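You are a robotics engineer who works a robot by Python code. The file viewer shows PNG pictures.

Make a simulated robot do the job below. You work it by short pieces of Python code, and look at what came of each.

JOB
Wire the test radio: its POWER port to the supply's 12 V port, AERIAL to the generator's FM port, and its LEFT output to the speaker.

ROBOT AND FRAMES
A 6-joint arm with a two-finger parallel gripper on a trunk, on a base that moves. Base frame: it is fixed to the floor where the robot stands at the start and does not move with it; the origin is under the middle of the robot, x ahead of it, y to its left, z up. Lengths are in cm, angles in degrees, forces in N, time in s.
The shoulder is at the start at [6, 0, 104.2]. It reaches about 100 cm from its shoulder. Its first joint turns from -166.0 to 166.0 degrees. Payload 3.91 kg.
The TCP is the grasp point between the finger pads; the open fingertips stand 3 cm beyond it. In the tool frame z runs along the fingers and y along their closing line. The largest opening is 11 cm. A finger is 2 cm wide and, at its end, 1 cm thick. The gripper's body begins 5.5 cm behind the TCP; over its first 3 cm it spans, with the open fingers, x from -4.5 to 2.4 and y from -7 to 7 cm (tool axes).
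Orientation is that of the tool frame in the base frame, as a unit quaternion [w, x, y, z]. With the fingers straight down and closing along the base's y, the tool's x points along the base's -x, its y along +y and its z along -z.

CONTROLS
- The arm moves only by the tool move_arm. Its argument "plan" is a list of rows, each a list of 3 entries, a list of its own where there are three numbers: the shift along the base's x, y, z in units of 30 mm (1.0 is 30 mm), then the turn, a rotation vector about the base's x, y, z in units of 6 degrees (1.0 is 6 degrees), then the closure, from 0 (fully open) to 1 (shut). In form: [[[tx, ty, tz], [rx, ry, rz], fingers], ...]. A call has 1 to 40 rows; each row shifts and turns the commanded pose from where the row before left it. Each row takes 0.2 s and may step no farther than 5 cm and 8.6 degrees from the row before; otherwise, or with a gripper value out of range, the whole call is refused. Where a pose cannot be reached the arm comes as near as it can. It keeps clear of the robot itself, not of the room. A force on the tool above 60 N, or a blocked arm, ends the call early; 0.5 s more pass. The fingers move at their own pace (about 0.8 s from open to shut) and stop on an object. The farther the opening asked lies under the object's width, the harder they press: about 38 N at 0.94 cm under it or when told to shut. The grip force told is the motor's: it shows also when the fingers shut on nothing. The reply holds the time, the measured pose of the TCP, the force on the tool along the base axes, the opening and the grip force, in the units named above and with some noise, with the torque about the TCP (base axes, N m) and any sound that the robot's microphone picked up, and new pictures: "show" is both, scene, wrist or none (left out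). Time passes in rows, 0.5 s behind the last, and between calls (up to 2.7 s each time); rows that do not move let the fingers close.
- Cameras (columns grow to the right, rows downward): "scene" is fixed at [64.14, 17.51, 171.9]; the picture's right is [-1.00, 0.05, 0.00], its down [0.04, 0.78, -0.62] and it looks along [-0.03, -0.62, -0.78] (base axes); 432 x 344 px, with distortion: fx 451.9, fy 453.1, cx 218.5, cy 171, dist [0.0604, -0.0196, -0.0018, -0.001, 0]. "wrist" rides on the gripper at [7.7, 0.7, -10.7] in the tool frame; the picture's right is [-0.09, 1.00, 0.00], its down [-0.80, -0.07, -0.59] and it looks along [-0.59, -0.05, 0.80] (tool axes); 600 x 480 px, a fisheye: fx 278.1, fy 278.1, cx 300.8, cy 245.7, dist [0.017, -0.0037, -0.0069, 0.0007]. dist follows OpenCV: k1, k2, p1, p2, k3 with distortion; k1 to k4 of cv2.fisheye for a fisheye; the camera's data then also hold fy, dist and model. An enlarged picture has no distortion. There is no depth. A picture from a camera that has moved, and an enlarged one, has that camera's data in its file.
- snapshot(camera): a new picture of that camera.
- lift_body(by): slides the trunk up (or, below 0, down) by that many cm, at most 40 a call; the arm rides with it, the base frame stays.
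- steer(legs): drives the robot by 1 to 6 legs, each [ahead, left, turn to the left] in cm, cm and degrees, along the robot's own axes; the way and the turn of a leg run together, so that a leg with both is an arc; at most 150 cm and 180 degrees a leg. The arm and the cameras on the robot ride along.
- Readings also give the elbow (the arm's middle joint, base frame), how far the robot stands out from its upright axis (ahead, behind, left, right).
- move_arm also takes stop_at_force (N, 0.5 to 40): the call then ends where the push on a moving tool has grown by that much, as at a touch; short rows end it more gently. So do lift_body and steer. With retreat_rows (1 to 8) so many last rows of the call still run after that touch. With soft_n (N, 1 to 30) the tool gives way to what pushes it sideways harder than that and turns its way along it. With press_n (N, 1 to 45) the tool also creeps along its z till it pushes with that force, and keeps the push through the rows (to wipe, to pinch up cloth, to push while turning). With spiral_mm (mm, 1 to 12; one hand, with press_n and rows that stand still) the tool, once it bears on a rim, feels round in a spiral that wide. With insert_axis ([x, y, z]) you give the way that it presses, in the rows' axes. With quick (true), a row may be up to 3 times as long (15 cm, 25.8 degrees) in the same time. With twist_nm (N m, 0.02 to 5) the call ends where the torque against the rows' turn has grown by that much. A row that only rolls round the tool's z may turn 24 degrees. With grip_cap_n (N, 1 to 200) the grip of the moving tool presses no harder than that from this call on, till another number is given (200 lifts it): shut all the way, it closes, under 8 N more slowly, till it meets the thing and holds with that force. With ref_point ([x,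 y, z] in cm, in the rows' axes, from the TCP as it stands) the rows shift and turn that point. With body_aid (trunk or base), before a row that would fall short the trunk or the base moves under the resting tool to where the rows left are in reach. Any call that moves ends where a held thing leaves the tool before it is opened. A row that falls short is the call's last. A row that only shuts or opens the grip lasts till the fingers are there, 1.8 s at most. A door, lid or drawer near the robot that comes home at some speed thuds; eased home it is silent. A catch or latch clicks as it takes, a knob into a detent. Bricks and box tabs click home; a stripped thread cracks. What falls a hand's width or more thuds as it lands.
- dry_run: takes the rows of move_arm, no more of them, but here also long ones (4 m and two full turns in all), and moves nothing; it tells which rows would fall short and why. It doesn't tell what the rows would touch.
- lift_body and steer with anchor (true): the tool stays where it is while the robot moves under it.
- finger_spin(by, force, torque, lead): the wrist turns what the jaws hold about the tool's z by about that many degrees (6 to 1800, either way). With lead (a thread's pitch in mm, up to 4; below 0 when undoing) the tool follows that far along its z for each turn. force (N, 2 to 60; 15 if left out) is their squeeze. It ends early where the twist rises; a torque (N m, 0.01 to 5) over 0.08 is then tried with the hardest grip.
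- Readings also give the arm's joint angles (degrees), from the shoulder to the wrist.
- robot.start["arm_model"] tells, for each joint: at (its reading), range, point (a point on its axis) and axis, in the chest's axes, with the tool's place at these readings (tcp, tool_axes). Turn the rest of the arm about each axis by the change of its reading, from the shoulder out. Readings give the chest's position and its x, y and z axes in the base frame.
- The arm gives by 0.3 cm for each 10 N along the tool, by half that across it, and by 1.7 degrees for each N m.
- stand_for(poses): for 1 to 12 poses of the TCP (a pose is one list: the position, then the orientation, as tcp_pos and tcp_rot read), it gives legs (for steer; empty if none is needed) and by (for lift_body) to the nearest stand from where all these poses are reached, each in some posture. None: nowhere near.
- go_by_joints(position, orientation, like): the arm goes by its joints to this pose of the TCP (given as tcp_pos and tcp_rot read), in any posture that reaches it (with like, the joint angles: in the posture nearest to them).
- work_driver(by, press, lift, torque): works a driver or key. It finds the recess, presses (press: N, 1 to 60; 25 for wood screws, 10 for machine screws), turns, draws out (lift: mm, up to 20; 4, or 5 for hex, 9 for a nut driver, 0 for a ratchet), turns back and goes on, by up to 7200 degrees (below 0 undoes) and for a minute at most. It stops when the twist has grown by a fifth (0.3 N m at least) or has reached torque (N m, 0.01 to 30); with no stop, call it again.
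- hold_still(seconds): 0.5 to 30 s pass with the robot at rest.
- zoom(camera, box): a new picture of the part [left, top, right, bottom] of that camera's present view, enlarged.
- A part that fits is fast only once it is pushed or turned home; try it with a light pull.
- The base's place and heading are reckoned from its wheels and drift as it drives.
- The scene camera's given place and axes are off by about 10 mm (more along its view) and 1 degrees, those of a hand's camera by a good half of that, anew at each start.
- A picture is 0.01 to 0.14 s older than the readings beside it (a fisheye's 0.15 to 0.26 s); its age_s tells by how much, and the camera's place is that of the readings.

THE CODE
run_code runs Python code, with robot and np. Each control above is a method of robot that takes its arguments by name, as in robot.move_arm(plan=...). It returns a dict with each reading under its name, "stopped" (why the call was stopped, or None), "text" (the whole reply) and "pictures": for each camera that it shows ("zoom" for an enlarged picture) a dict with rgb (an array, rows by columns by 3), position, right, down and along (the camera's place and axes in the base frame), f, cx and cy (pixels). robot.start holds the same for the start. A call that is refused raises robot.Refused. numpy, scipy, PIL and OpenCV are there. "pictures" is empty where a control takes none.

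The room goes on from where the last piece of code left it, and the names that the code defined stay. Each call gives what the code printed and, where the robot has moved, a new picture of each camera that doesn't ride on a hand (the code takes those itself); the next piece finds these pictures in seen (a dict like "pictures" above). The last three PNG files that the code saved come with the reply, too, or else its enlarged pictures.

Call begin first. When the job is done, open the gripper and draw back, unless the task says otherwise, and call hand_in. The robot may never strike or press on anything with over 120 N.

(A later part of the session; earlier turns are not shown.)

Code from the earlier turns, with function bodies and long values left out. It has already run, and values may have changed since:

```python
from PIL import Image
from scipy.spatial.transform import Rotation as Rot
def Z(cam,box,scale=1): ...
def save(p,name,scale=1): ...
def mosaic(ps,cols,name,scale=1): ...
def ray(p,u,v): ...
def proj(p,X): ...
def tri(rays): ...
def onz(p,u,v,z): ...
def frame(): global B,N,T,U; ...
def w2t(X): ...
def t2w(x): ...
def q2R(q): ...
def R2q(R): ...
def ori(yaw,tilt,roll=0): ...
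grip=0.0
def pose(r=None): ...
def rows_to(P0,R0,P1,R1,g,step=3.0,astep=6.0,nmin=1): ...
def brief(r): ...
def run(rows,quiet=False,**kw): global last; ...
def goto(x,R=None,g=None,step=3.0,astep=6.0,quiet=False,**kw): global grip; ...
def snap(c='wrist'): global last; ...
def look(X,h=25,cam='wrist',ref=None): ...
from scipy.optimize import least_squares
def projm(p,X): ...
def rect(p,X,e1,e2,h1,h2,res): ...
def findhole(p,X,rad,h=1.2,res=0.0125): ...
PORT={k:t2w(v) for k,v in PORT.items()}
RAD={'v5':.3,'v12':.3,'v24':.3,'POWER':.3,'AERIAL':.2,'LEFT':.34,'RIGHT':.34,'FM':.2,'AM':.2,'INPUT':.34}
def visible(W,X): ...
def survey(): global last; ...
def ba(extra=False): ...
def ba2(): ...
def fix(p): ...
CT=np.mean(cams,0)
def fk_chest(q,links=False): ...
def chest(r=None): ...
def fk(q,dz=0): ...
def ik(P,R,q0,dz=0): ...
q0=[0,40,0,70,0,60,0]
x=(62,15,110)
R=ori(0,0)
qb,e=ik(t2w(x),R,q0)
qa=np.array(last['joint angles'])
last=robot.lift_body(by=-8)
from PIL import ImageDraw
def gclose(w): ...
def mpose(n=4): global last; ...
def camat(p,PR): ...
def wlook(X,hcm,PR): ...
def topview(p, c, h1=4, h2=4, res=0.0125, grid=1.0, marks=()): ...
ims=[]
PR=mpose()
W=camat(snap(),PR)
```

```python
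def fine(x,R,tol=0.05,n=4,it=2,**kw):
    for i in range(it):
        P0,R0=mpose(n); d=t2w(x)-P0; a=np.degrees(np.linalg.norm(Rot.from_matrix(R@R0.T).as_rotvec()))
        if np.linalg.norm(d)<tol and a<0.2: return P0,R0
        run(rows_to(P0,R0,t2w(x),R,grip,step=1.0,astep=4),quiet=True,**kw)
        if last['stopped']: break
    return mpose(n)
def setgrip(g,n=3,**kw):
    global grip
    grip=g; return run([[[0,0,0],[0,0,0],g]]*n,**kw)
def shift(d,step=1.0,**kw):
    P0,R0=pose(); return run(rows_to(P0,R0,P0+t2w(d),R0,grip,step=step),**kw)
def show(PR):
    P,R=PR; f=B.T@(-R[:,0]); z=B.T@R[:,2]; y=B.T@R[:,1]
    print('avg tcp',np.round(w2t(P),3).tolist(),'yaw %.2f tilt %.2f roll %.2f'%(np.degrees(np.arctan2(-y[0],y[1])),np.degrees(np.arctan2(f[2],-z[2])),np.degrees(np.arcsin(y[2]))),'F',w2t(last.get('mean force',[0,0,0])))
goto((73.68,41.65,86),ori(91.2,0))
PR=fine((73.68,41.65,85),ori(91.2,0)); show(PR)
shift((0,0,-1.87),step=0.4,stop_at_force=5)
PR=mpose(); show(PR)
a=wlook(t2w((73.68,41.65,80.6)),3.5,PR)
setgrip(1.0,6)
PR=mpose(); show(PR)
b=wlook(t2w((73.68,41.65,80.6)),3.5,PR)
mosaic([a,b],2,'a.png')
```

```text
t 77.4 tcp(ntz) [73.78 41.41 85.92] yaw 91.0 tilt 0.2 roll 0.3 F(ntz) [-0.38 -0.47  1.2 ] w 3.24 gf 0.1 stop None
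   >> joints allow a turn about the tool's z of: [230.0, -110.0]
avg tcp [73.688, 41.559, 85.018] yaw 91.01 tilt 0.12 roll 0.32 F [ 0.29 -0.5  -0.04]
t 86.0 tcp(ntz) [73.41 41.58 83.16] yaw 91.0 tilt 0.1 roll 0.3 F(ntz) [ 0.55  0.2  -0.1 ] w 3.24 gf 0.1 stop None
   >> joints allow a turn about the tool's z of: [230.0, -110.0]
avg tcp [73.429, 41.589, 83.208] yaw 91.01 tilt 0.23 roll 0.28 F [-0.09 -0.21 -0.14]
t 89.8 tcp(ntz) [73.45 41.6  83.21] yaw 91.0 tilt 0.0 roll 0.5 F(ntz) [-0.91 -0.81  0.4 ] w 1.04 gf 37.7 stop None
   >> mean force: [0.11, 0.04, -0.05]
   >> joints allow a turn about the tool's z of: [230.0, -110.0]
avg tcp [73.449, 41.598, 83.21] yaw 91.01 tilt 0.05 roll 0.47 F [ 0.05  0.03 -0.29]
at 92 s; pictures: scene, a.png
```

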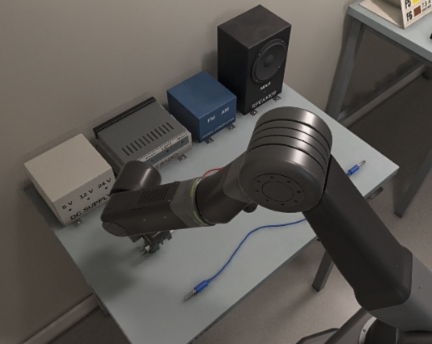

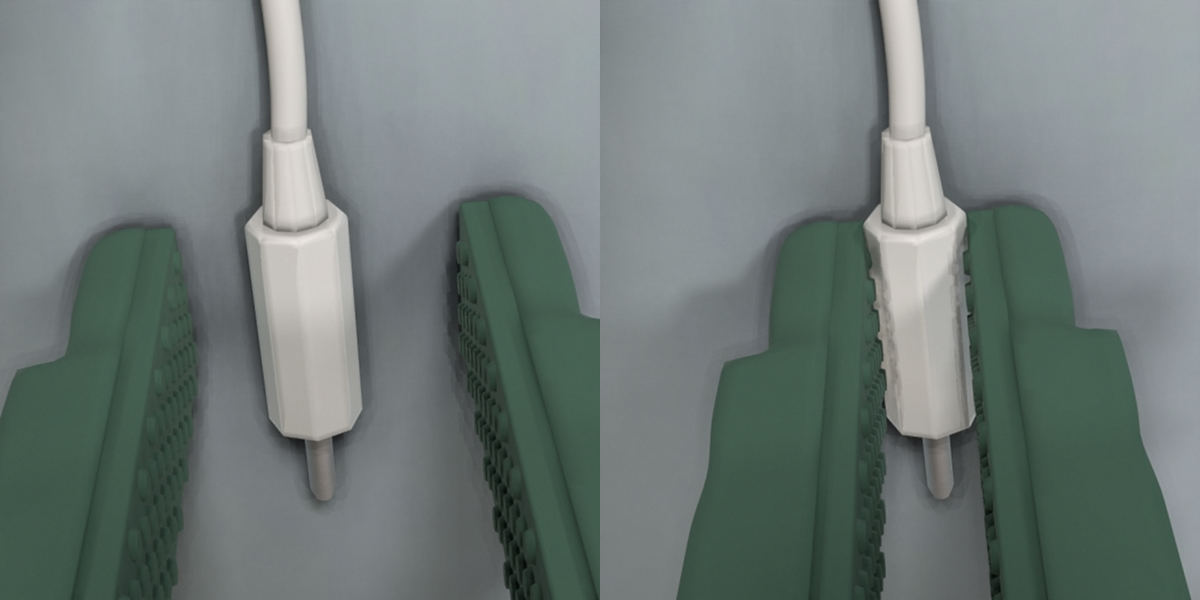

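```python
shift((0,0,4),step=1.0)
goto((66,27,88),ori(100,0),step=1.5)
save(snap(),'a.png',1.5)
```

```text
t 93.1 tcp(ntz) [73.56 41.4  87.2 ] yaw 91.0 tilt 0.0 roll 0.5 F(ntz) [0.2  0.09 0.3 ] w 1.04 gf 37.9 stop None
   >> joints allow a turn about the tool's z of: [230.0, -110.0]
t 95.8 tcp(ntz) [65.92 27.07 88.06] yaw 99.7 tilt -0.1 roll -0.5 F(ntz) [0.85 0.73 1.2 ] w 1.04 gf 38.2 stop None
   >> joints allow a turn about the tool's z of: [250.0, -90.0]
at 96 s; pictures: scene, a.png
```

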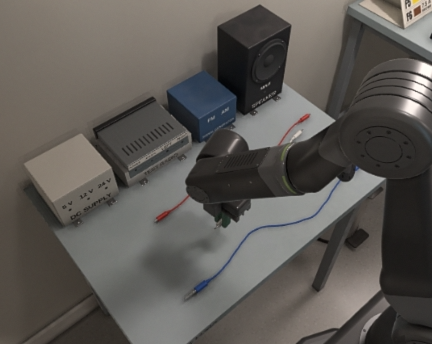

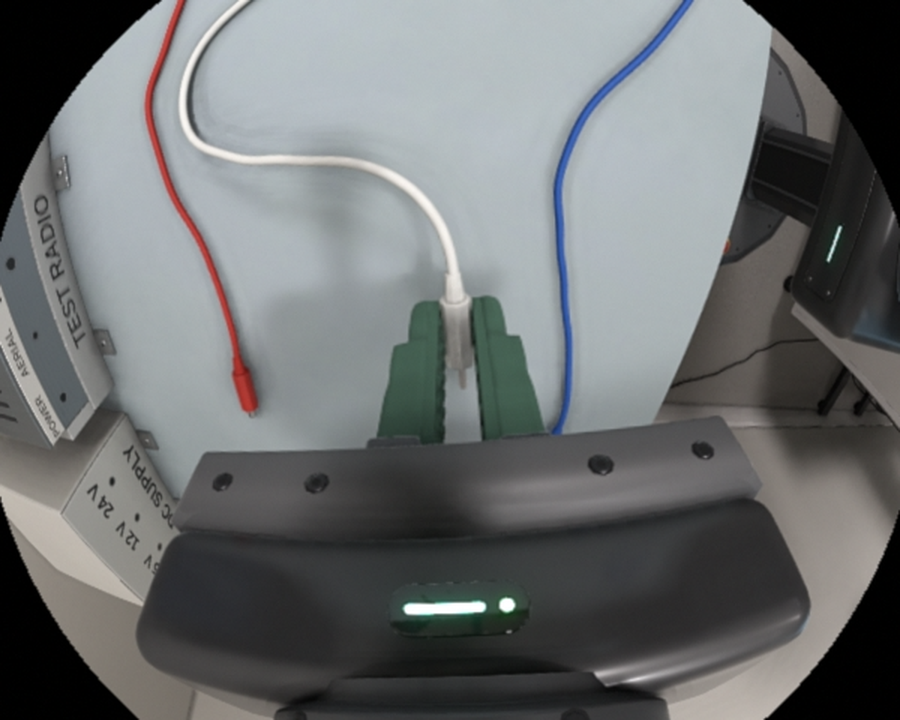

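```python
goto((63,31,87),ori(100,0),step=1.5,quiet=True)
goto((65,29,84.5),ori(100,0),step=1.0,quiet=True)
PR=mpose(); show(PR)
shift((0,0,83.25-w2t(PR[0])[2]),step=0.3,stop_at_force=4)
setgrip(gclose(3.2),5)
shift((0,0,5))
goto((78.35,35.1,86),ori(90.3,0))
PR=fine((78.35,35.1,85),ori(90.3,0)); show(PR)
c=(78.4,35.2,80.58); save(topview(wlook(t2w(c),4.5,PR),c,4,3),'a.png')
save(snap(),'b.png',1.5)
```

```text
avg tcp [65.073, 28.926, 84.43] yaw 100.31 tilt 0.20 roll 0.16 F [ 0.32  0.14 -0.34]
t 101.7 tcp(ntz) [64.9  28.95 83.11] yaw 100.3 tilt 0.2 roll 0.2 F(ntz) [-0.16 -1.15  0.2 ] w 1.04 gf 38.1 stop None
   >> joints allow a turn about the tool's z of: [240.0, -90.0]
t 103.0 tcp(ntz) [64.92 28.92 83.14] yaw 100.3 tilt 0.2 roll 0.2 F(ntz) [-0.3  -1.17  0.8 ] w 3.23 gf 0.0 stop None
   >> mean force: [0.17, 0.15, -0.04]
   >> joints allow a turn about the tool's z of: [240.0, -90.0]
t 104.5 tcp(ntz) [64.97 28.86 88.3 ] yaw 100.3 tilt 0.2 roll 0.2 F(ntz) [ 0.16 -0.13 -0.3 ] w 3.23 gf 0.1 stop None
   >> joints allow a turn about the tool's z of: [240.0, -90.0]
t 105.9 tcp(ntz) [78.45 35.3  85.79] yaw 90.0 tilt -0.2 roll 0.1 F(ntz) [-0.09  0.2  -0.1 ] w 3.23 gf 0.1 stop None
   >> joints allow a turn about the tool's z of: [230.0, -100.0]
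avg tcp [78.239, 35.149, 85.01] yaw 90.17 tilt -0.11 roll 0.04 F [-0.03 -0.02  0.08]
at 113 s; pictures: scene, a.png, b.png
```

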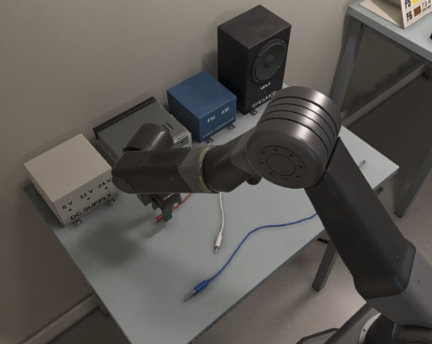

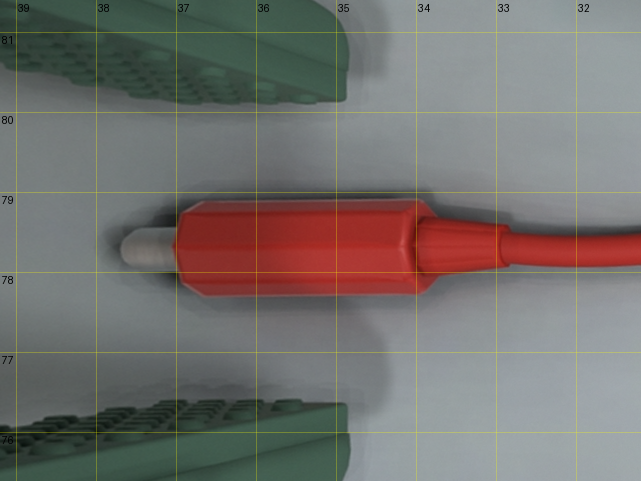

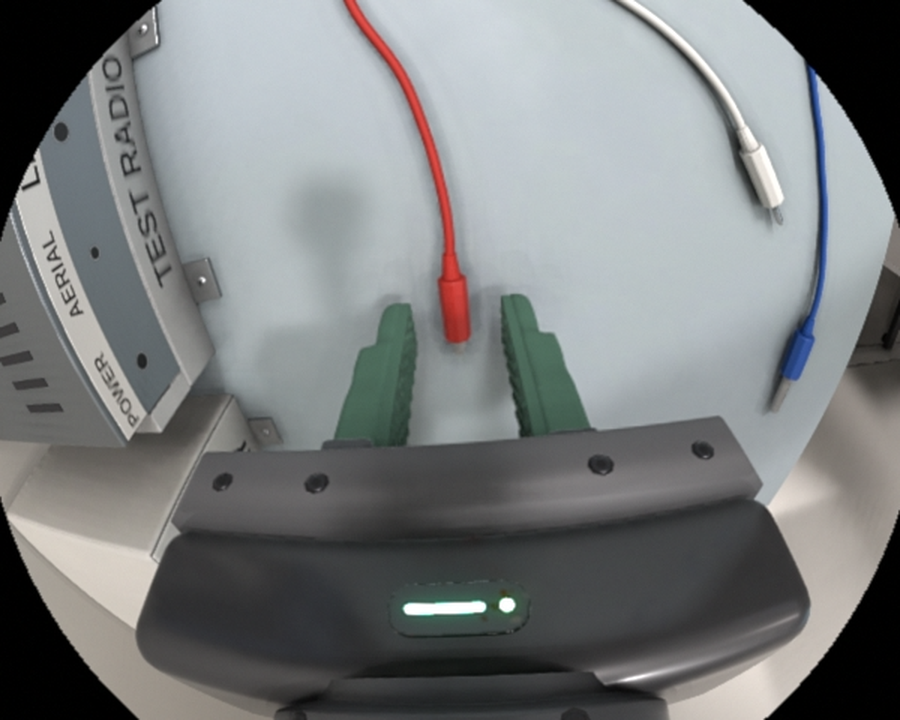

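```python
IDP=(np.zeros(3),np.eye(3))
def handpic(c=(-0.8,0,2.4),hcm=3.0):
    return wlook(np.array(c,float),hcm,IDP)   # picture with the camera given in the tool frame
def axes_t(tilt):
    a=np.radians(tilt); fw=np.array([-np.cos(a),0,np.sin(a)]); up=np.array([-np.sin(a),0,-np.cos(a)]); lf=np.array([0,1.,0])
    return fw,lf,up
def handview(p,c,tilt=0,h1=1.6,h2=3.6,res=0.01):
    # picture up = plug's forward, left = tool +y ; grid in cm from c
    fw,lf,up=axes_t(tilt); im=Image.fromarray(rect(p,np.array(c,float),-lf,-fw,h1,h2,res)); d=ImageDraw.Draw(im,'RGBA')
    for t in np.arange(-1.5,1.6,0.5):
        x=(h1-t)/res; d.line([(x,0),(x,im.height)],fill=(255,255,0,120 if t==0 else 45)); d.text((x+2,2),'%g'%t,fill=(255,255,0,255))
    for n in np.arange(-6,6.1,0.5):
        y=(h2-n)/res; d.line([(0,y),(im.width,y)],fill=(255,255,0,120 if n==0 else 45)); d.text((2,y+2),'%g'%n,fill=(255,255,0,255))
    return np.array(im)
shift((0.1,0,-1.85),step=0.4,stop_at_force=5)
PR=mpose(); show(PR)
setgrip(1.0,6)
PR=mpose(6); show(PR)
zc=w2t(PR[0])[2]-80.585; print('zc',zc)
h0=handpic()
shift((0,0,4),step=1.0)
h1=handpic()
mosaic([handview(h0,(0,0,zc)),handview(h1,(0,0,zc))],2,'a.png')
```

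```text
t 115.0 tcp(ntz) [78.37 34.82 83.22] yaw 90.4 tilt -0.1 roll -0.2 F(ntz) [ 0.46  0.4  -0.2 ] w 3.23 gf 0.1 stop None
   >> joints allow a turn about the tool's z of: [230.0, -100.0]
avg tcp [78.381, 34.832, 83.22] yaw 90.43 tilt -0.08 roll -0.22 F [ 0.31 -0.05 -0.11]
t 118.7 tcp(ntz) [78.4  34.82 83.23] yaw 90.4 tilt -0.2 roll -0.2 F(ntz) [-0.55 -0.2  -0.4 ] w 1.04 gf 38.3 stop None
   >> mean force: [0.23, -0.18, -0.2]
   >> joints allow a turn about the tool's z of: [230.0, -100.0]
avg tcp [78.401, 34.825, 83.22] yaw 90.43 tilt -0.17 roll -0.14 F [ 0.05 -0.04 -0.01]
zc 2.6350000000000193
t 123.0 tcp(ntz) [78.44 34.79 87.16] yaw 90.4 tilt -0.1 roll -0.1 F(ntz) [-0.19 -0.23  0.4 ] w 1.04 gf 37.8 stop None
   >> joints allow a turn about the tool's z of: [230.0, -100.0]
at 123 s; pictures: scene, a.png
```

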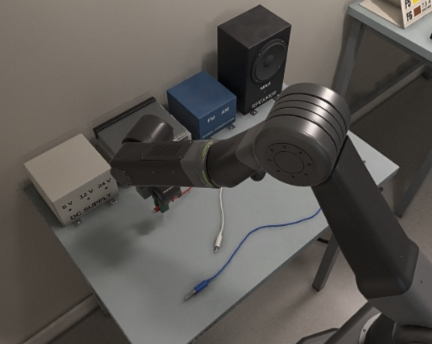

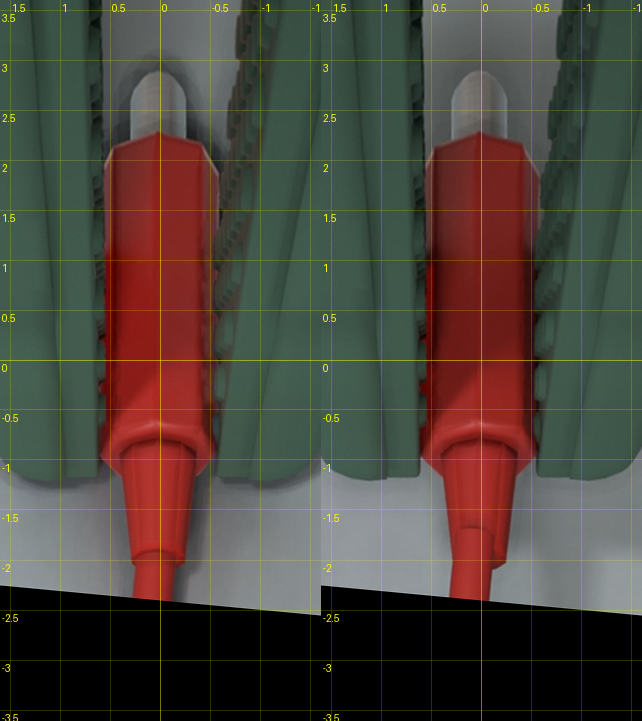

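```python
TIP=np.array([-2.8,0.03,2.63]); TILT=0
def tcp_for(port,gap,R,dt=0,dz=0): return w2t(PORT[port]-N*gap+T*dt+U*dz-R@TIP)
R=ori(0,0)
goto((80,44,88.5),R,step=1.5)
PR=fine(tcp_for('v12',1.5,R),R); show(PR); print('tip',w2t(PR[0]+PR[1]@TIP))
z=wlook(PORT['v12']-N*1,3.5,PR); save(z,'a.png',1.5); save(snap(),'b.png',1.5)
```

```text
t 126.7 tcp(ntz) [79.94 44.09 88.52] yaw -0.0 tilt 0.2 roll -0.4 F(ntz) [-0.6  -0.42 -0.1 ] w 1.04 gf 37.8 stop None
   >> joints allow a turn about the tool's z of: [140.0, -200.0]
avg tcp [86.223, 46.685, 87.57] yaw -0.42 tilt 0.00 roll 0.26 F [0.19 0.22 0.44]
tip [89.02 46.71 84.94]
at 135 s; pictures: scene, a.png, b.png
```

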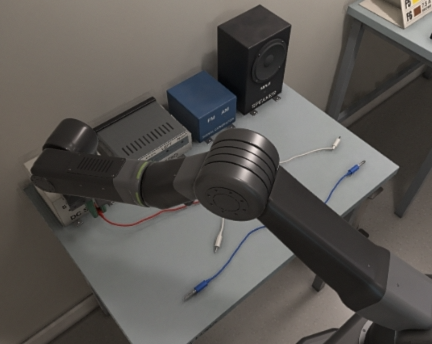

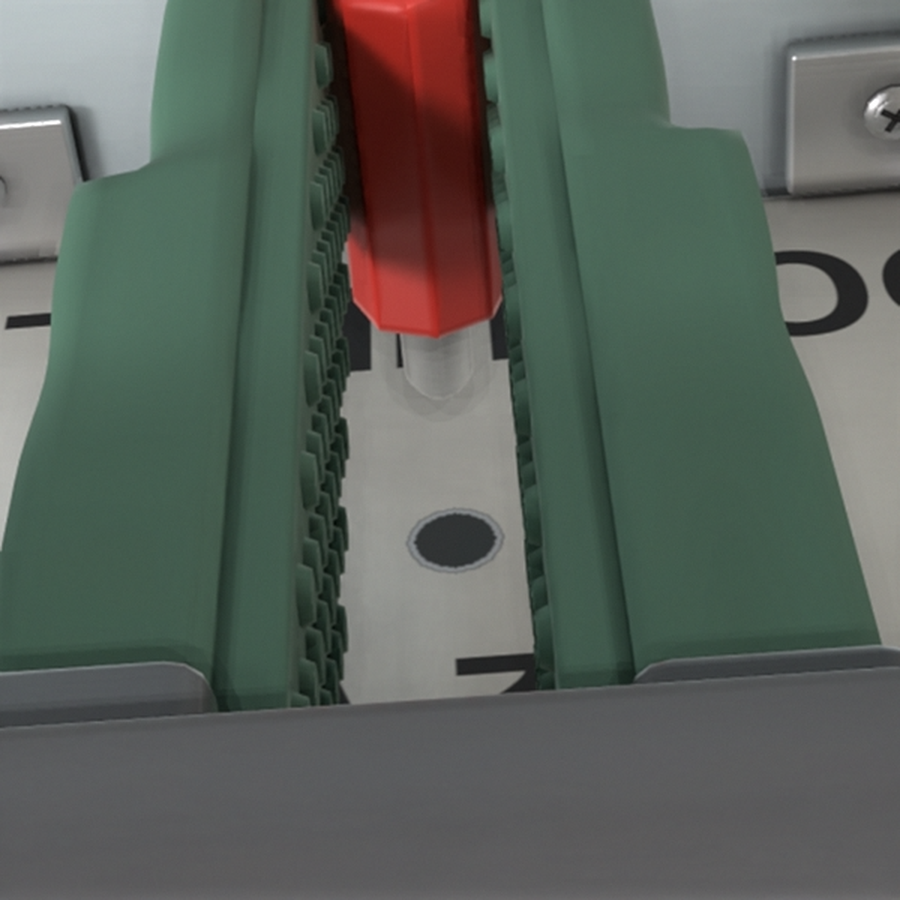

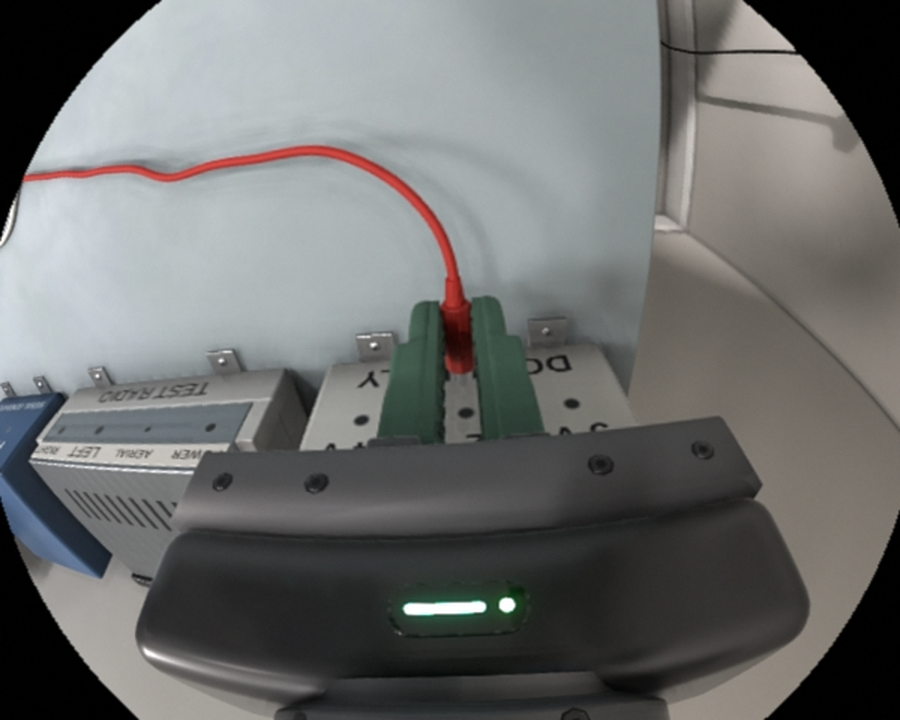

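```python
def offs(port,n=3,PR=None):
    PR=PR or mpose(n); z=wlook(PORT[port]-N*0.3,2.2,PR)
    Xh,rr,sc,rms,v=findhole(z,PORT[port],RAD[port]*1.07,h=0.9)
    tip=PR[0]+PR[1]@TIP; d=w2t(Xh-tip)
    print('hole-tip (n,t,z)',np.round(d,3).tolist(),'seen-map',np.round(w2t(Xh-PORT[port]),3).tolist(),'r %.3f sc %.2f rms %.2f'%(rr,sc,rms),end=' '); show(PR)
    return d,z,PR
d,z,PR=offs('v12')
for i in range(4):
    run([[(t2w((0.1,0,0))/3).tolist(),[0,0,0],grip]]*2,quiet=True,**({'stop_at_force':4} if i>=2 else {}))
    d,z,PR=offs('v12')
save(z,'a.png')
```

```text
hole-tip (n,t,z) [1.492, -0.008, 0.128] seen-map [0.0, -0.002, 0.066] r 0.327 sc 0.63 rms 0.34 avg tcp [86.223, 46.685, 87.57] yaw -0.42 tilt 0.00 roll 0.26 F [ 0.11 -0.36  0.08]
hole-tip (n,t,z) [1.317, -0.028, 0.154] seen-map [0.0, -0.043, 0.019] r 0.327 sc 0.61 rms 0.35 avg tcp [86.399, 46.663, 87.497] yaw -0.42 tilt 0.00 roll 0.26 F [-0.17 -0.11 -0.29]
hole-tip (n,t,z) [1.101, -0.069, 0.007] seen-map [0.0, -0.046, 0.006] r 0.328 sc 0.58 rms 0.35 avg tcp [86.615, 46.703, 87.63] yaw -0.42 tilt 0.00 roll 0.26 F [-0.09 -0.18 -0.34]
hole-tip (n,t,z) [0.746, 0.033, 0.186] seen-map [-0.0, -0.051, 0.128] r 0.325 sc 0.63 rms 0.35 avg tcp [86.97, 46.595, 87.573] yaw -0.42 tilt 0.00 roll 0.26 F [-0.61 -0.28 -0.06]
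hole-tip (n,t,z) [0.425, -0.032, 0.293] seen-map [0.0, 0.037, 0.212] r 0.323 sc 0.64 rms 0.36 avg tcp [87.29, 46.748, 87.55] yaw -0.42 tilt 0.00 roll 0.26 F [-0.11 -0.13 -0.27]
at 146 s; pictures: scene, a.png
```

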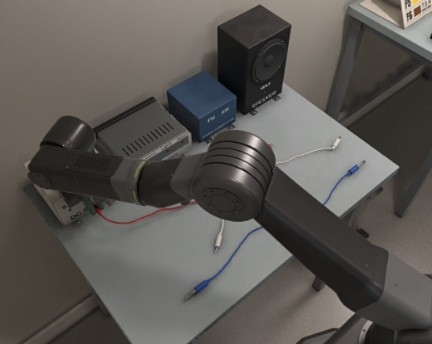

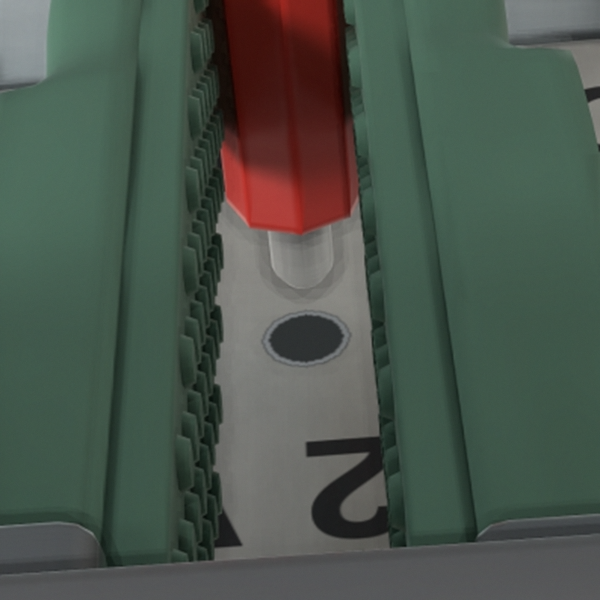

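```python
RADm={'v5':.32,'v12':.32,'v24':.32,'POWER':.32,'AERIAL':.222,'LEFT':.367,'RIGHT':.367,'FM':.223,'AM':.223,'INPUT':.369}
USED=set()
def locate(verbose=True,maxd=30,skip=()):
    global last,LOCV
    last=robot.hold_still(seconds=0.5); P0,R0=pose(); W=camat(snap(),(P0,R0)); obs=[]; LOCV=[]
    for k,X in PORT.items():
        if k in USED or k in skip: continue
        d=X-W['position']; dist=np.linalg.norm(d); u,v=proj(W,X)
        if dist>maxd or d@N/dist<0.35 or not(30<u<570 and 20<v<292) or np.hypot(u-300,v-245)>265: continue
        z=wlook(X,1.8,(P0,R0)); Xh,rr,sc,rms,vis=findhole(z,X,RADm[k],h=0.9)
        ok=sc>0.3 and rms<0.8 and abs(rr/RADm[k]-1)<0.07 and np.linalg.norm(Xh-X)<0.45
        LOCV.append(vis)
        if ok:
            dd=Xh-z['position']; obs.append((k,R0.T@dd/np.linalg.norm(dd)))
    def res(v):
        R=Rot.from_rotvec(v[3:]).as_matrix()@R0; c=P0+v[:3]+R@CT[:,0]; out=[]
        for k,d in obs: out+=list(np.cross(R@d,PORT[k]-c)/0.006)
        return np.r_[out,v[:3]/0.09,v[3:]/np.radians(0.15)]
    o=least_squares(res,np.zeros(6)); sd=np.sqrt(np.diag(B.T@np.linalg.inv(o.jac.T@o.jac)[:3,:3]@B))
    PR=(P0+o.x[:3],Rot.from_rotvec(o.x[3:]).as_matrix()@R0)
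    if verbose:
        print('holes',[k for k,_ in obs],'corr',np.round(w2t(o.x[:3]),3),np.degrees(w2t(o.x[3:])),'sd',np.round(sd,3).tolist(),'res %.3f'%(np.abs(o.fun[:-6]).max()*0.006 if obs else 0)); show(PR)
    return PR
def tiperr(port,PR):
    d=w2t(PORT[port]-(PR[0]+PR[1]@TIP)); print('   port-tip',np.round(d,3).tolist()); return d
PR=locate(); d=tiperr('v12',PR); mosaic(LOCV,6,'a.png')
```

```text
holes ['v5', 'v12', 'v24', 'POWER', 'AERIAL', 'LEFT'] corr [-0.12 -0.03 -0.07] [-0.19  0.03  0.1 ] sd [0.011, 0.005, 0.014] res 0.003
avg tcp [87.17, 46.718, 87.481] yaw -0.32 tilt -0.02 roll 0.07 F [-0.09  0.21 -0.4 ]
   port-tip [0.547, -0.035, 0.152]
at 146 s; pictures: scene, a.png
```

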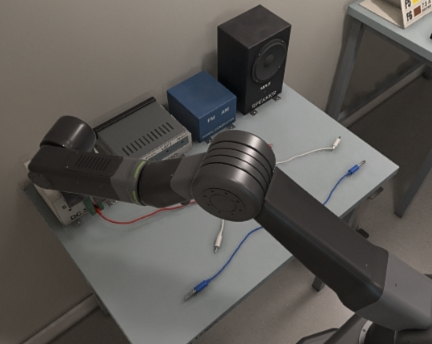

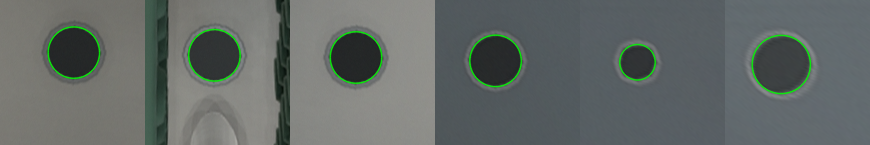

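```python
def nudge(d,n=1,quiet=True,**kw):
    return run([[(t2w(d)/3/n).tolist(),[0,0,0],grip]]*n,quiet=quiet,**kw)
nudge((0.3,d[1],d[2]),2)
PR=locate(); d=tiperr('v12',PR)
if np.hypot(d[1],d[2])>0.05:
    nudge((0.05,d[1],d[2]),2); PR=locate(); d=tiperr('v12',PR)
nudge((d[0]+0.95,0,0),20,quiet=False,stop_at_force=5)
PR=locate(skip=('v12',)); d=tiperr('v12',PR); print(last['wrist_torque'])
save(wlook(PORT['v12']-N*1,2.5,PR),'a.png')
```

```text
holes ['v5', 'v24', 'POWER', 'AERIAL', 'LEFT'] corr [-0.04  0.04 -0.06] [-0.19  0.01  0.11] sd [0.011, 0.006, 0.013] res 0.003
avg tcp [87.429, 46.663, 87.636] yaw -0.31 tilt -0.01 roll 0.07 F [ 0.01 -0.33 -0.26]
   port-tip [0.287, 0.019, -0.004]
t 151.3 tcp(ntz) [88.13 46.72 87.7 ] yaw -0.2 tilt -0.6 roll 0.1 F(ntz) [-1.48  0.55  0.7 ] w 1.04 gf 38.0 stop stopped in row 16: the force on the tool changed by as much as was asked; the commanded pose now lies on the row's line, as far along as the tool got
   >> joints allow a turn about the tool's z of: [140.0, -200.0]
   >> stopped in row 16: the force on the tool changed by as much as was asked; the commanded pose now lies on the row's line, as far along as the tool got
holes ['v5', 'v24', 'POWER', 'AERIAL', 'LEFT'] corr [ 0.04 -0.07 -0.11] [-0.    0.01 -0.1 ] sd [0.011, 0.006, 0.012] res 0.003
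avg tcp [88.151, 46.66, 87.573] yaw -0.16 tilt -0.16 roll 0.05 F [-1.03  0.29 -1.68]
   port-tip [-0.428, 0.016, 0.067]
[0.05, 0.07, -0.03]
at 152 s; pictures: scene, a.png
```

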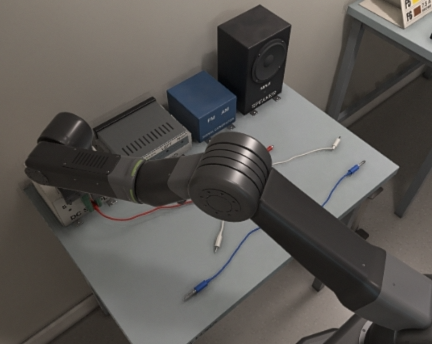

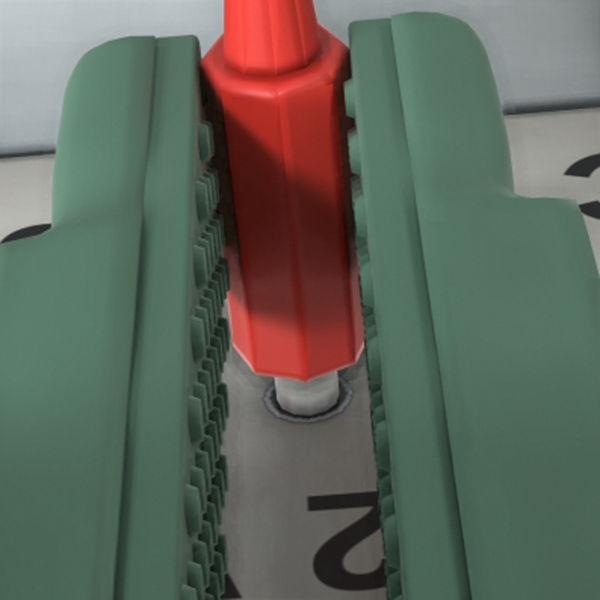

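```python
nudge((0.8,0,0),16,quiet=False,stop_at_force=15)
PR=locate(skip=('v12',)); d=tiperr('v12',PR); print(last['wrist_torque'])
h2=handpic()
mosaic([handview(h1,(0,0,zc)),handview(h2,(0,0,zc)),wlook(PORT['v12']-N*1,2.5,PR)['rgb'][:,140:461]],3,'a.png')
```

```text
t 155.4 tcp(ntz) [88.74 46.71 87.62] yaw -0.2 tilt -0.5 roll 0.2 F(ntz) [-7.37  1.07 -0.9 ] w 1.04 gf 37.9 stop None
   >> joints allow a turn about the tool's z of: [140.0, -200.0]
   >> heard: snap
holes ['v5', 'v24', 'POWER', 'AERIAL'] corr [-0.05 -0.04 -0.05] [-0.06  0.01 -0.  ] sd [0.011, 0.007, 0.012] res 0.005
avg tcp [88.685, 46.67, 87.561] yaw -0.17 tilt -0.32 roll 0.04 F [-7.88  0.53 -1.57]
   port-tip [-0.954, 0.006, 0.086]
[0.22, 0.14, 0.01]
at 156 s; pictures: scene, a.png
```

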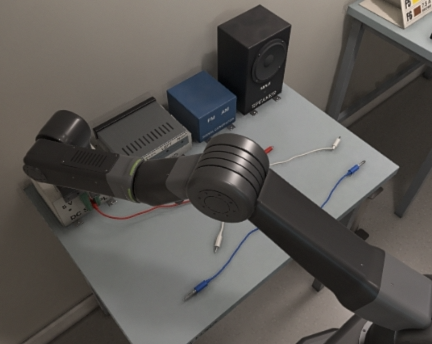

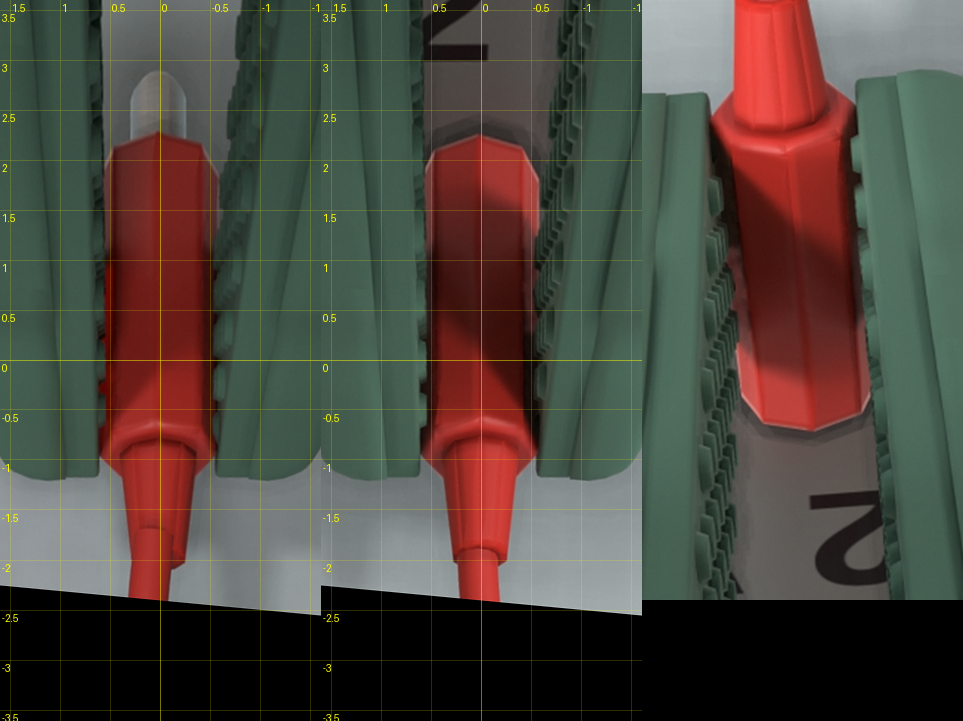

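```python
def force(n=2):
    global last
    F=[]
    for i in range(n):
        last=robot.hold_still(seconds=0.5); F.append(w2t(last['mean force']))
    return np.mean(F,0)
for i in range(8):
    nudge((-0.05,0,0)); F=force(); print(i,F,w2t(pose()[0]))
    if F[0]>1.5: break
PR=locate(skip=('v12',)); d=tiperr('v12',PR)
```

```text
0 [-6.93  0.3  -1.5 ] [88.74 46.71 87.61]
1 [-7.2   0.46 -1.48] [88.73 46.71 87.61]
2 [-3.87  1.2  -1.54] [88.72 46.71 87.61]
3 [-3.6   1.05 -1.89] [88.72 46.71 87.61]
4 [-3.42  1.52 -1.72] [88.72 46.71 87.61]
5 [ 1.2   2.23 -2.4 ] [88.71 46.71 87.6 ]
6 [ 1.52  2.17 -2.98] [88.71 46.71 87.6 ]
holes ['v5', 'v24', 'POWER', 'AERIAL'] corr [-0.05 -0.05 -0.05] [-0.03  0.01 -0.03] sd [0.011, 0.007, 0.012] res 0.003
avg tcp [88.66, 46.658, 87.548] yaw -0.08 tilt 0.15 roll 0.18 F [ 1.64  2.41 -2.71]
   port-tip [-0.951, 0.008, 0.076]
at 166 s; pictures: scene, 389_zoom.png, 391_zoom.png, 393_zoom.png
```

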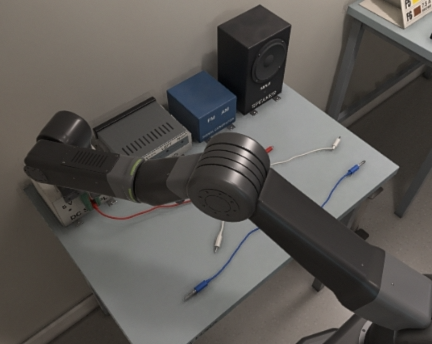

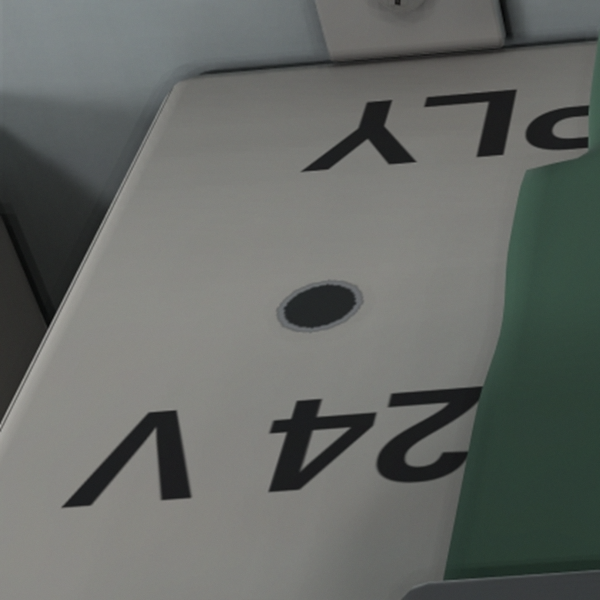

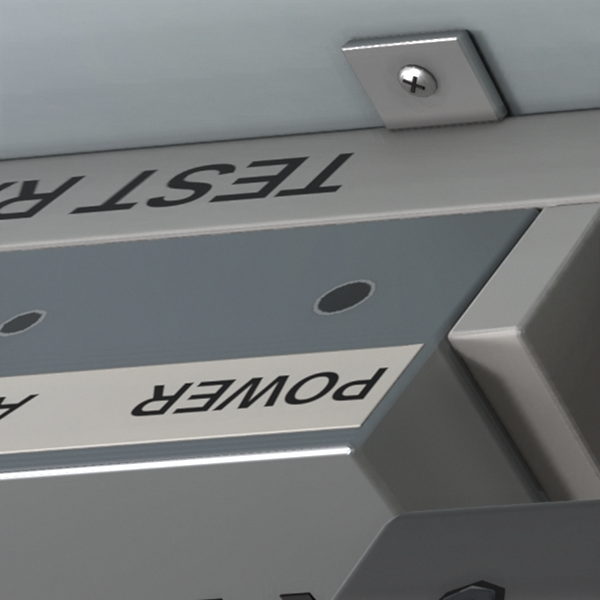

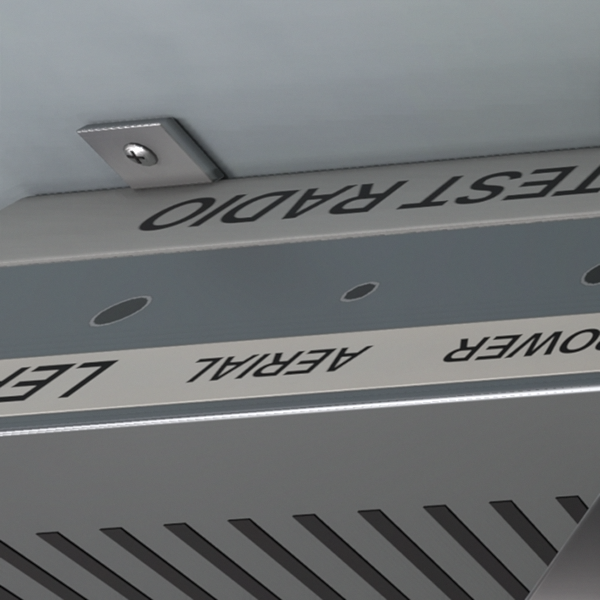

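```python
nudge((0.15,0,0),2); print(force())
setgrip(gclose(3.0),5)
USED.add('v12')
nudge((-0.5,0,5),5)
goto((80,36,96),ori(0,0))
save(snap(),'a.png',1.5)
goto((74,8,98),ori(0,0))
PR=mpose(1); W=camat(snap(),PR); save(topview(W,(72,15,80.3),35,20,0.06,5),'b.png')
save(Z('scene',[50,170,150,250]),'c.png',2)
```

```text
[-2.83  1.21 -1.79]
t 168.4 tcp(ntz) [88.76 46.58 87.71] yaw -0.2 tilt 0.2 roll -0.2 F(ntz) [ 0.28 -0.61  0.4 ] w 3.05 gf 0.1 stop None
   >> mean force: [-0.38, 0.83, -0.45]
   >> joints allow a turn about the tool's z of: [140.0, -200.0]
t 171.3 tcp(ntz) [80.05 35.82 96.13] yaw -0.1 tilt -0.0 roll 0.4 F(ntz) [-0.34  0.53  0.7 ] w 3.05 gf 0.1 stop None
   >> joints allow a turn about the tool's z of: [140.0, -190.0]
t 174.1 tcp(ntz) [74.04  7.87 97.97] yaw -0.1 tilt -0.1 roll -0.3 F(ntz) [-0.37  0.17 -0.2 ] w 3.05 gf 0.1 stop None
   >> joints allow a turn about the tool's z of: [170.0, -170.0]
at 175 s; pictures: scene, a.png, b.png, c.png
```

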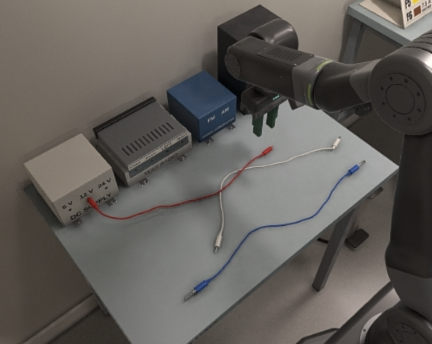

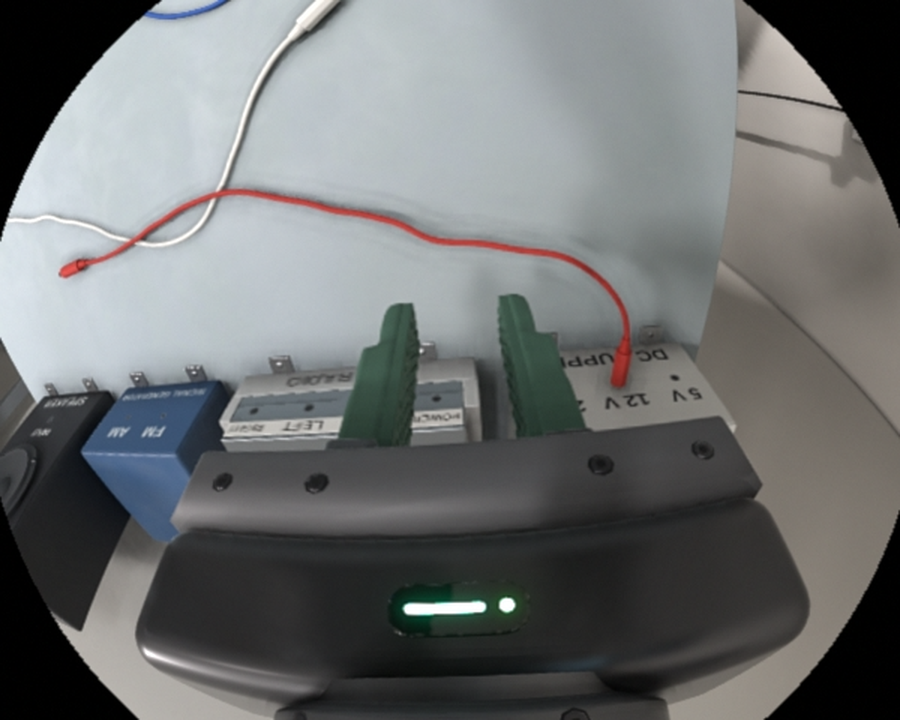

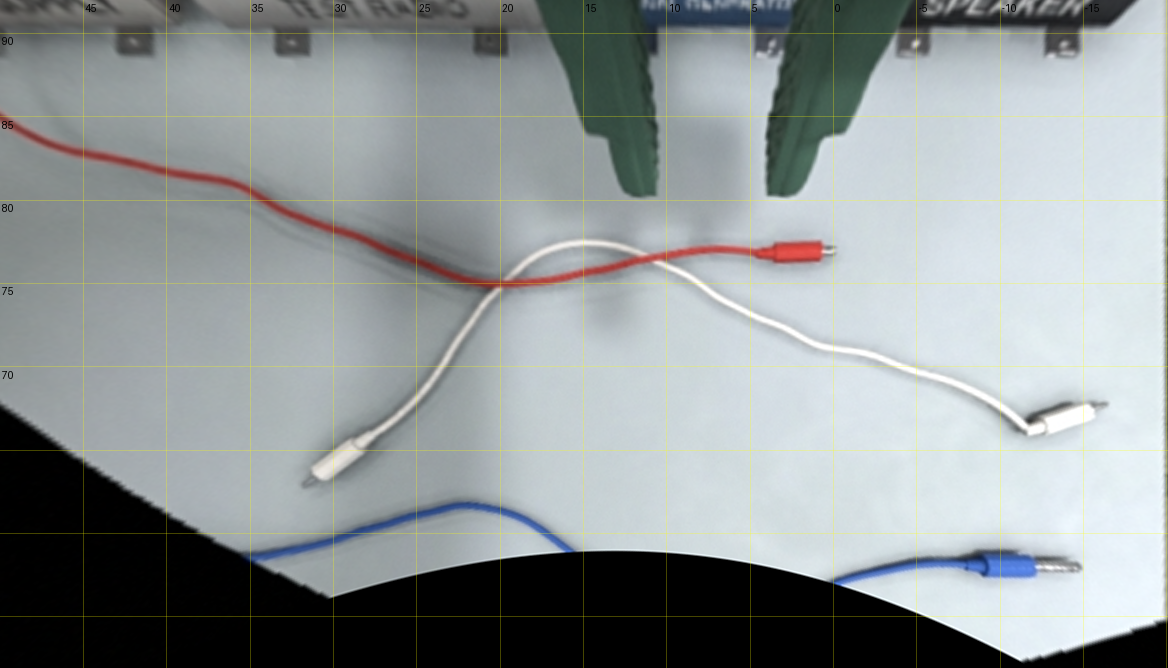

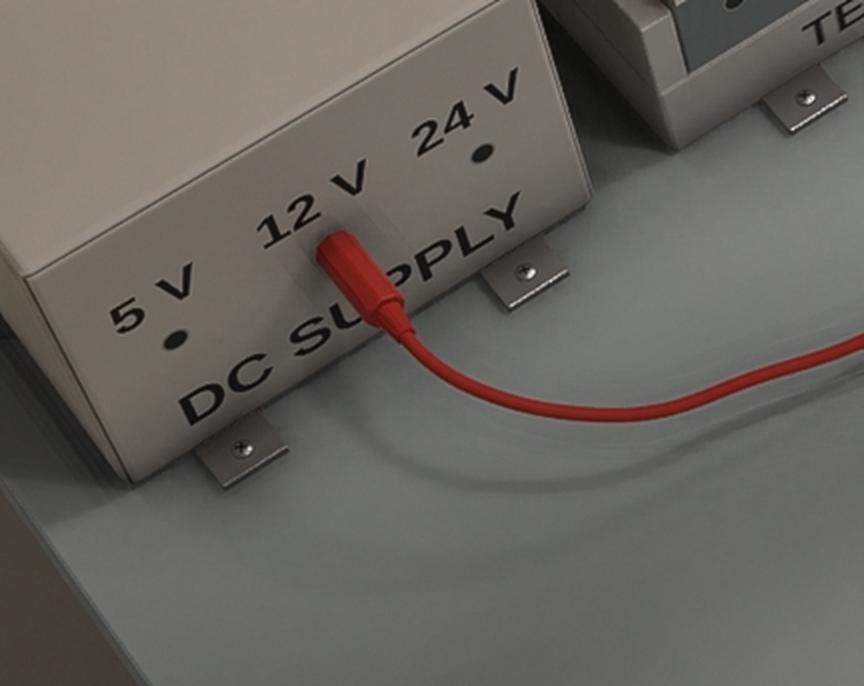

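```python
goto((77,2.3,90),ori(-89,0),g=gclose(3.2))
goto((76.9,2.3,85.2),ori(-89,0),step=1.5)
PR=locate(maxd=32)
c=(76.9,2.2,80.6); save(topview(wlook(t2w(c),4.5,PR),c,4,3),'a.png')
save(snap(),'b.png',1.5)
```

```text
t 178.2 tcp(ntz) [76.87  2.41 90.09] yaw -89.1 tilt -0.3 roll -0.1 F(ntz) [ 0.7  -0.57  0.5 ] w 3.24 gf 0.0 stop None
   >> joints allow a turn about the tool's z of: [90.0, -250.0]
t 179.5 tcp(ntz) [76.75  2.3  85.07] yaw -88.8 tilt 0.1 roll 0.1 F(ntz) [0.22 0.59 0.6 ] w 3.24 gf 0.0 stop None
   >> joints allow a turn about the tool's z of: [90.0, -250.0]
holes ['AM'] corr [-0.06 -0.11 -0.02] [-0.    0.01 -0.06] sd [0.069, 0.039, 0.06] res 0.000
avg tcp [76.693, 2.184, 85.059] yaw -88.91 tilt 0.15 roll 0.05 F [0.16 0.07 0.1 ]
at 180 s; pictures: scene, a.png, b.png
```

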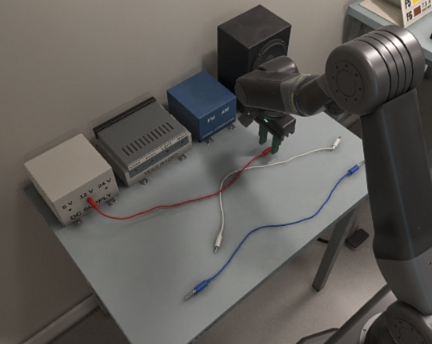

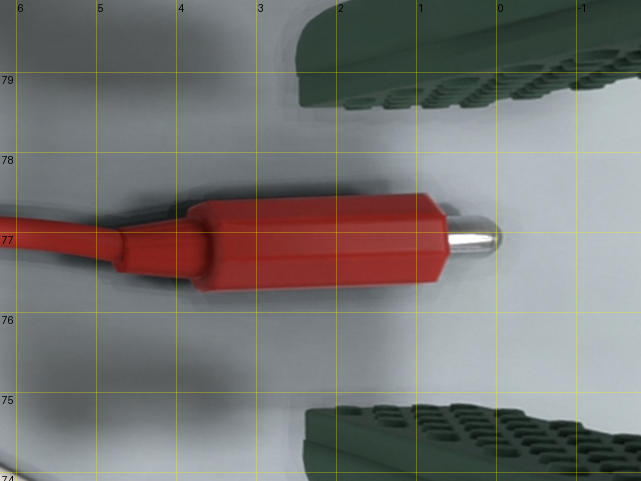

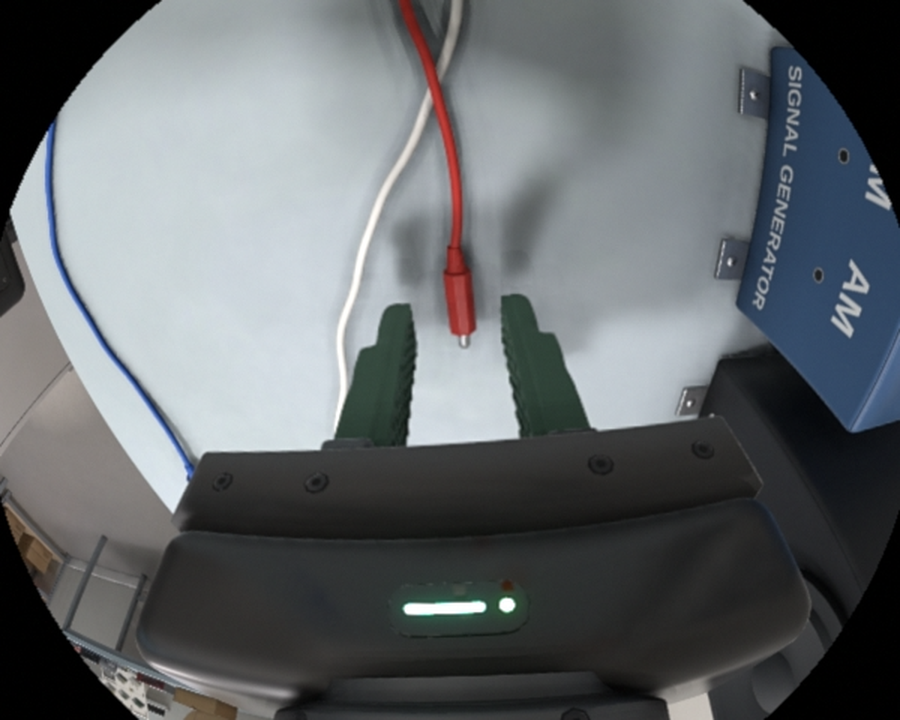

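```python
def locate(verbose=True,maxd=30,skip=()):
    global last,LOCV
    last=robot.hold_still(seconds=0.5); P0,R0=pose(); W=camat(snap(),(P0,R0)); obs=[]; LOCV=[]
    for k,X in PORT.items():
        if k in USED or k in skip: continue
        d=X-W['position']; dist=np.linalg.norm(d); u,v=proj(W,X)
        if dist>maxd or d@N/dist<0.35 or not(12<u<588 and 12<v<292) or np.hypot(u-300,v-245)>292: continue
        try:
            z=wlook(X,1.8,(P0,R0)); Xh,rr,sc,rms,vis=findhole(z,X,RADm[k],h=0.9)
        except Exception as e:
            print(k,e); continue
        ok=sc>0.3 and rms<0.8 and abs(rr/RADm[k]-1)<0.07 and np.linalg.norm(Xh-X)<0.45
        LOCV.append(vis)
        if ok:
            dd=Xh-z['position']; obs.append((k,R0.T@dd/np.linalg.norm(dd)))
    def res(v):
        R=Rot.from_rotvec(v[3:]).as_matrix()@R0; c=P0+v[:3]+R@CT[:,0]; out=[]
        for k,d in obs: out+=list(np.cross(R@d,PORT[k]-c)/0.006)
        return np.r_[out,v[:3]/0.09,v[3:]/np.radians(0.15)]
    o=least_squares(res,np.zeros(6)); sd=np.sqrt(np.diag(B.T@np.linalg.inv(o.jac.T@o.jac)[:3,:3]@B))
    PR=(P0+o.x[:3],Rot.from_rotvec(o.x[3:]).as_matrix()@R0)
    if verbose:
        print('holes',[k for k,_ in obs],'corr',np.round(w2t(o.x[:3]),3),np.degrees(w2t(o.x[3:])),'sd',np.round(sd,3).tolist(),'res %.3f'%(np.abs(o.fun[:-6]).max()*0.006 if obs else 0)); show(PR)
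    return PR
def moveto(PR,x,R,step=0.5,**kw):
    return run(rows_to(PR[0],PR[1],t2w(x),R,grip,step=step,astep=3),**kw)
moveto(PR,(76.87,2.5,83.17),ori(-87.4,0),step=0.4,stop_at_force=5)
PR=locate()
setgrip(1.0,6)
PR=locate()
zc=w2t(PR[0])[2]-80.6; print('zc',zc)
h0=handpic()
nudge((0,0,4),4)
h1=handpic()
mosaic([handview(h0,(0,0,zc)),handview(h1,(0,0,zc))],2,'a.png')
```

```text
t 181.3 tcp(ntz) [77.    2.5  83.33] yaw -87.4 tilt 0.0 roll 0.0 F(ntz) [ 0.36 -0.67  0.3 ] w 3.24 gf 0.0 stop None
   >> joints allow a turn about the tool's z of: [90.0, -250.0]
holes ['AM'] corr [-0.05  0.06 -0.11] [-0.02  0.07  0.04] sd [0.072, 0.04, 0.054] res 0.001
avg tcp [76.936, 2.55, 83.251] yaw -87.36 tilt 0.02 roll -0.07 F [-0.    0.03 -0.11]
t 183.6 tcp(ntz) [77.01  2.53 83.38] yaw -87.4 tilt -0.0 roll -0.1 F(ntz) [-0.47  0.38  0.1 ] w 1.04 gf 37.9 stop None
   >> mean force: [0.15, -0.14, 0.12]
   >> joints allow a turn about the tool's z of: [90.0, -250.0]
holes ['AM'] corr [-0.05  0.05 -0.1 ] [-0.02  0.06  0.04] sd [0.072, 0.04, 0.055] res 0.001
avg tcp [76.955, 2.579, 83.278] yaw -87.36 tilt -0.03 roll -0.17 F [0.22 0.19 0.26]
zc 2.6779078759864205
at 185 s; pictures: scene, a.png
```

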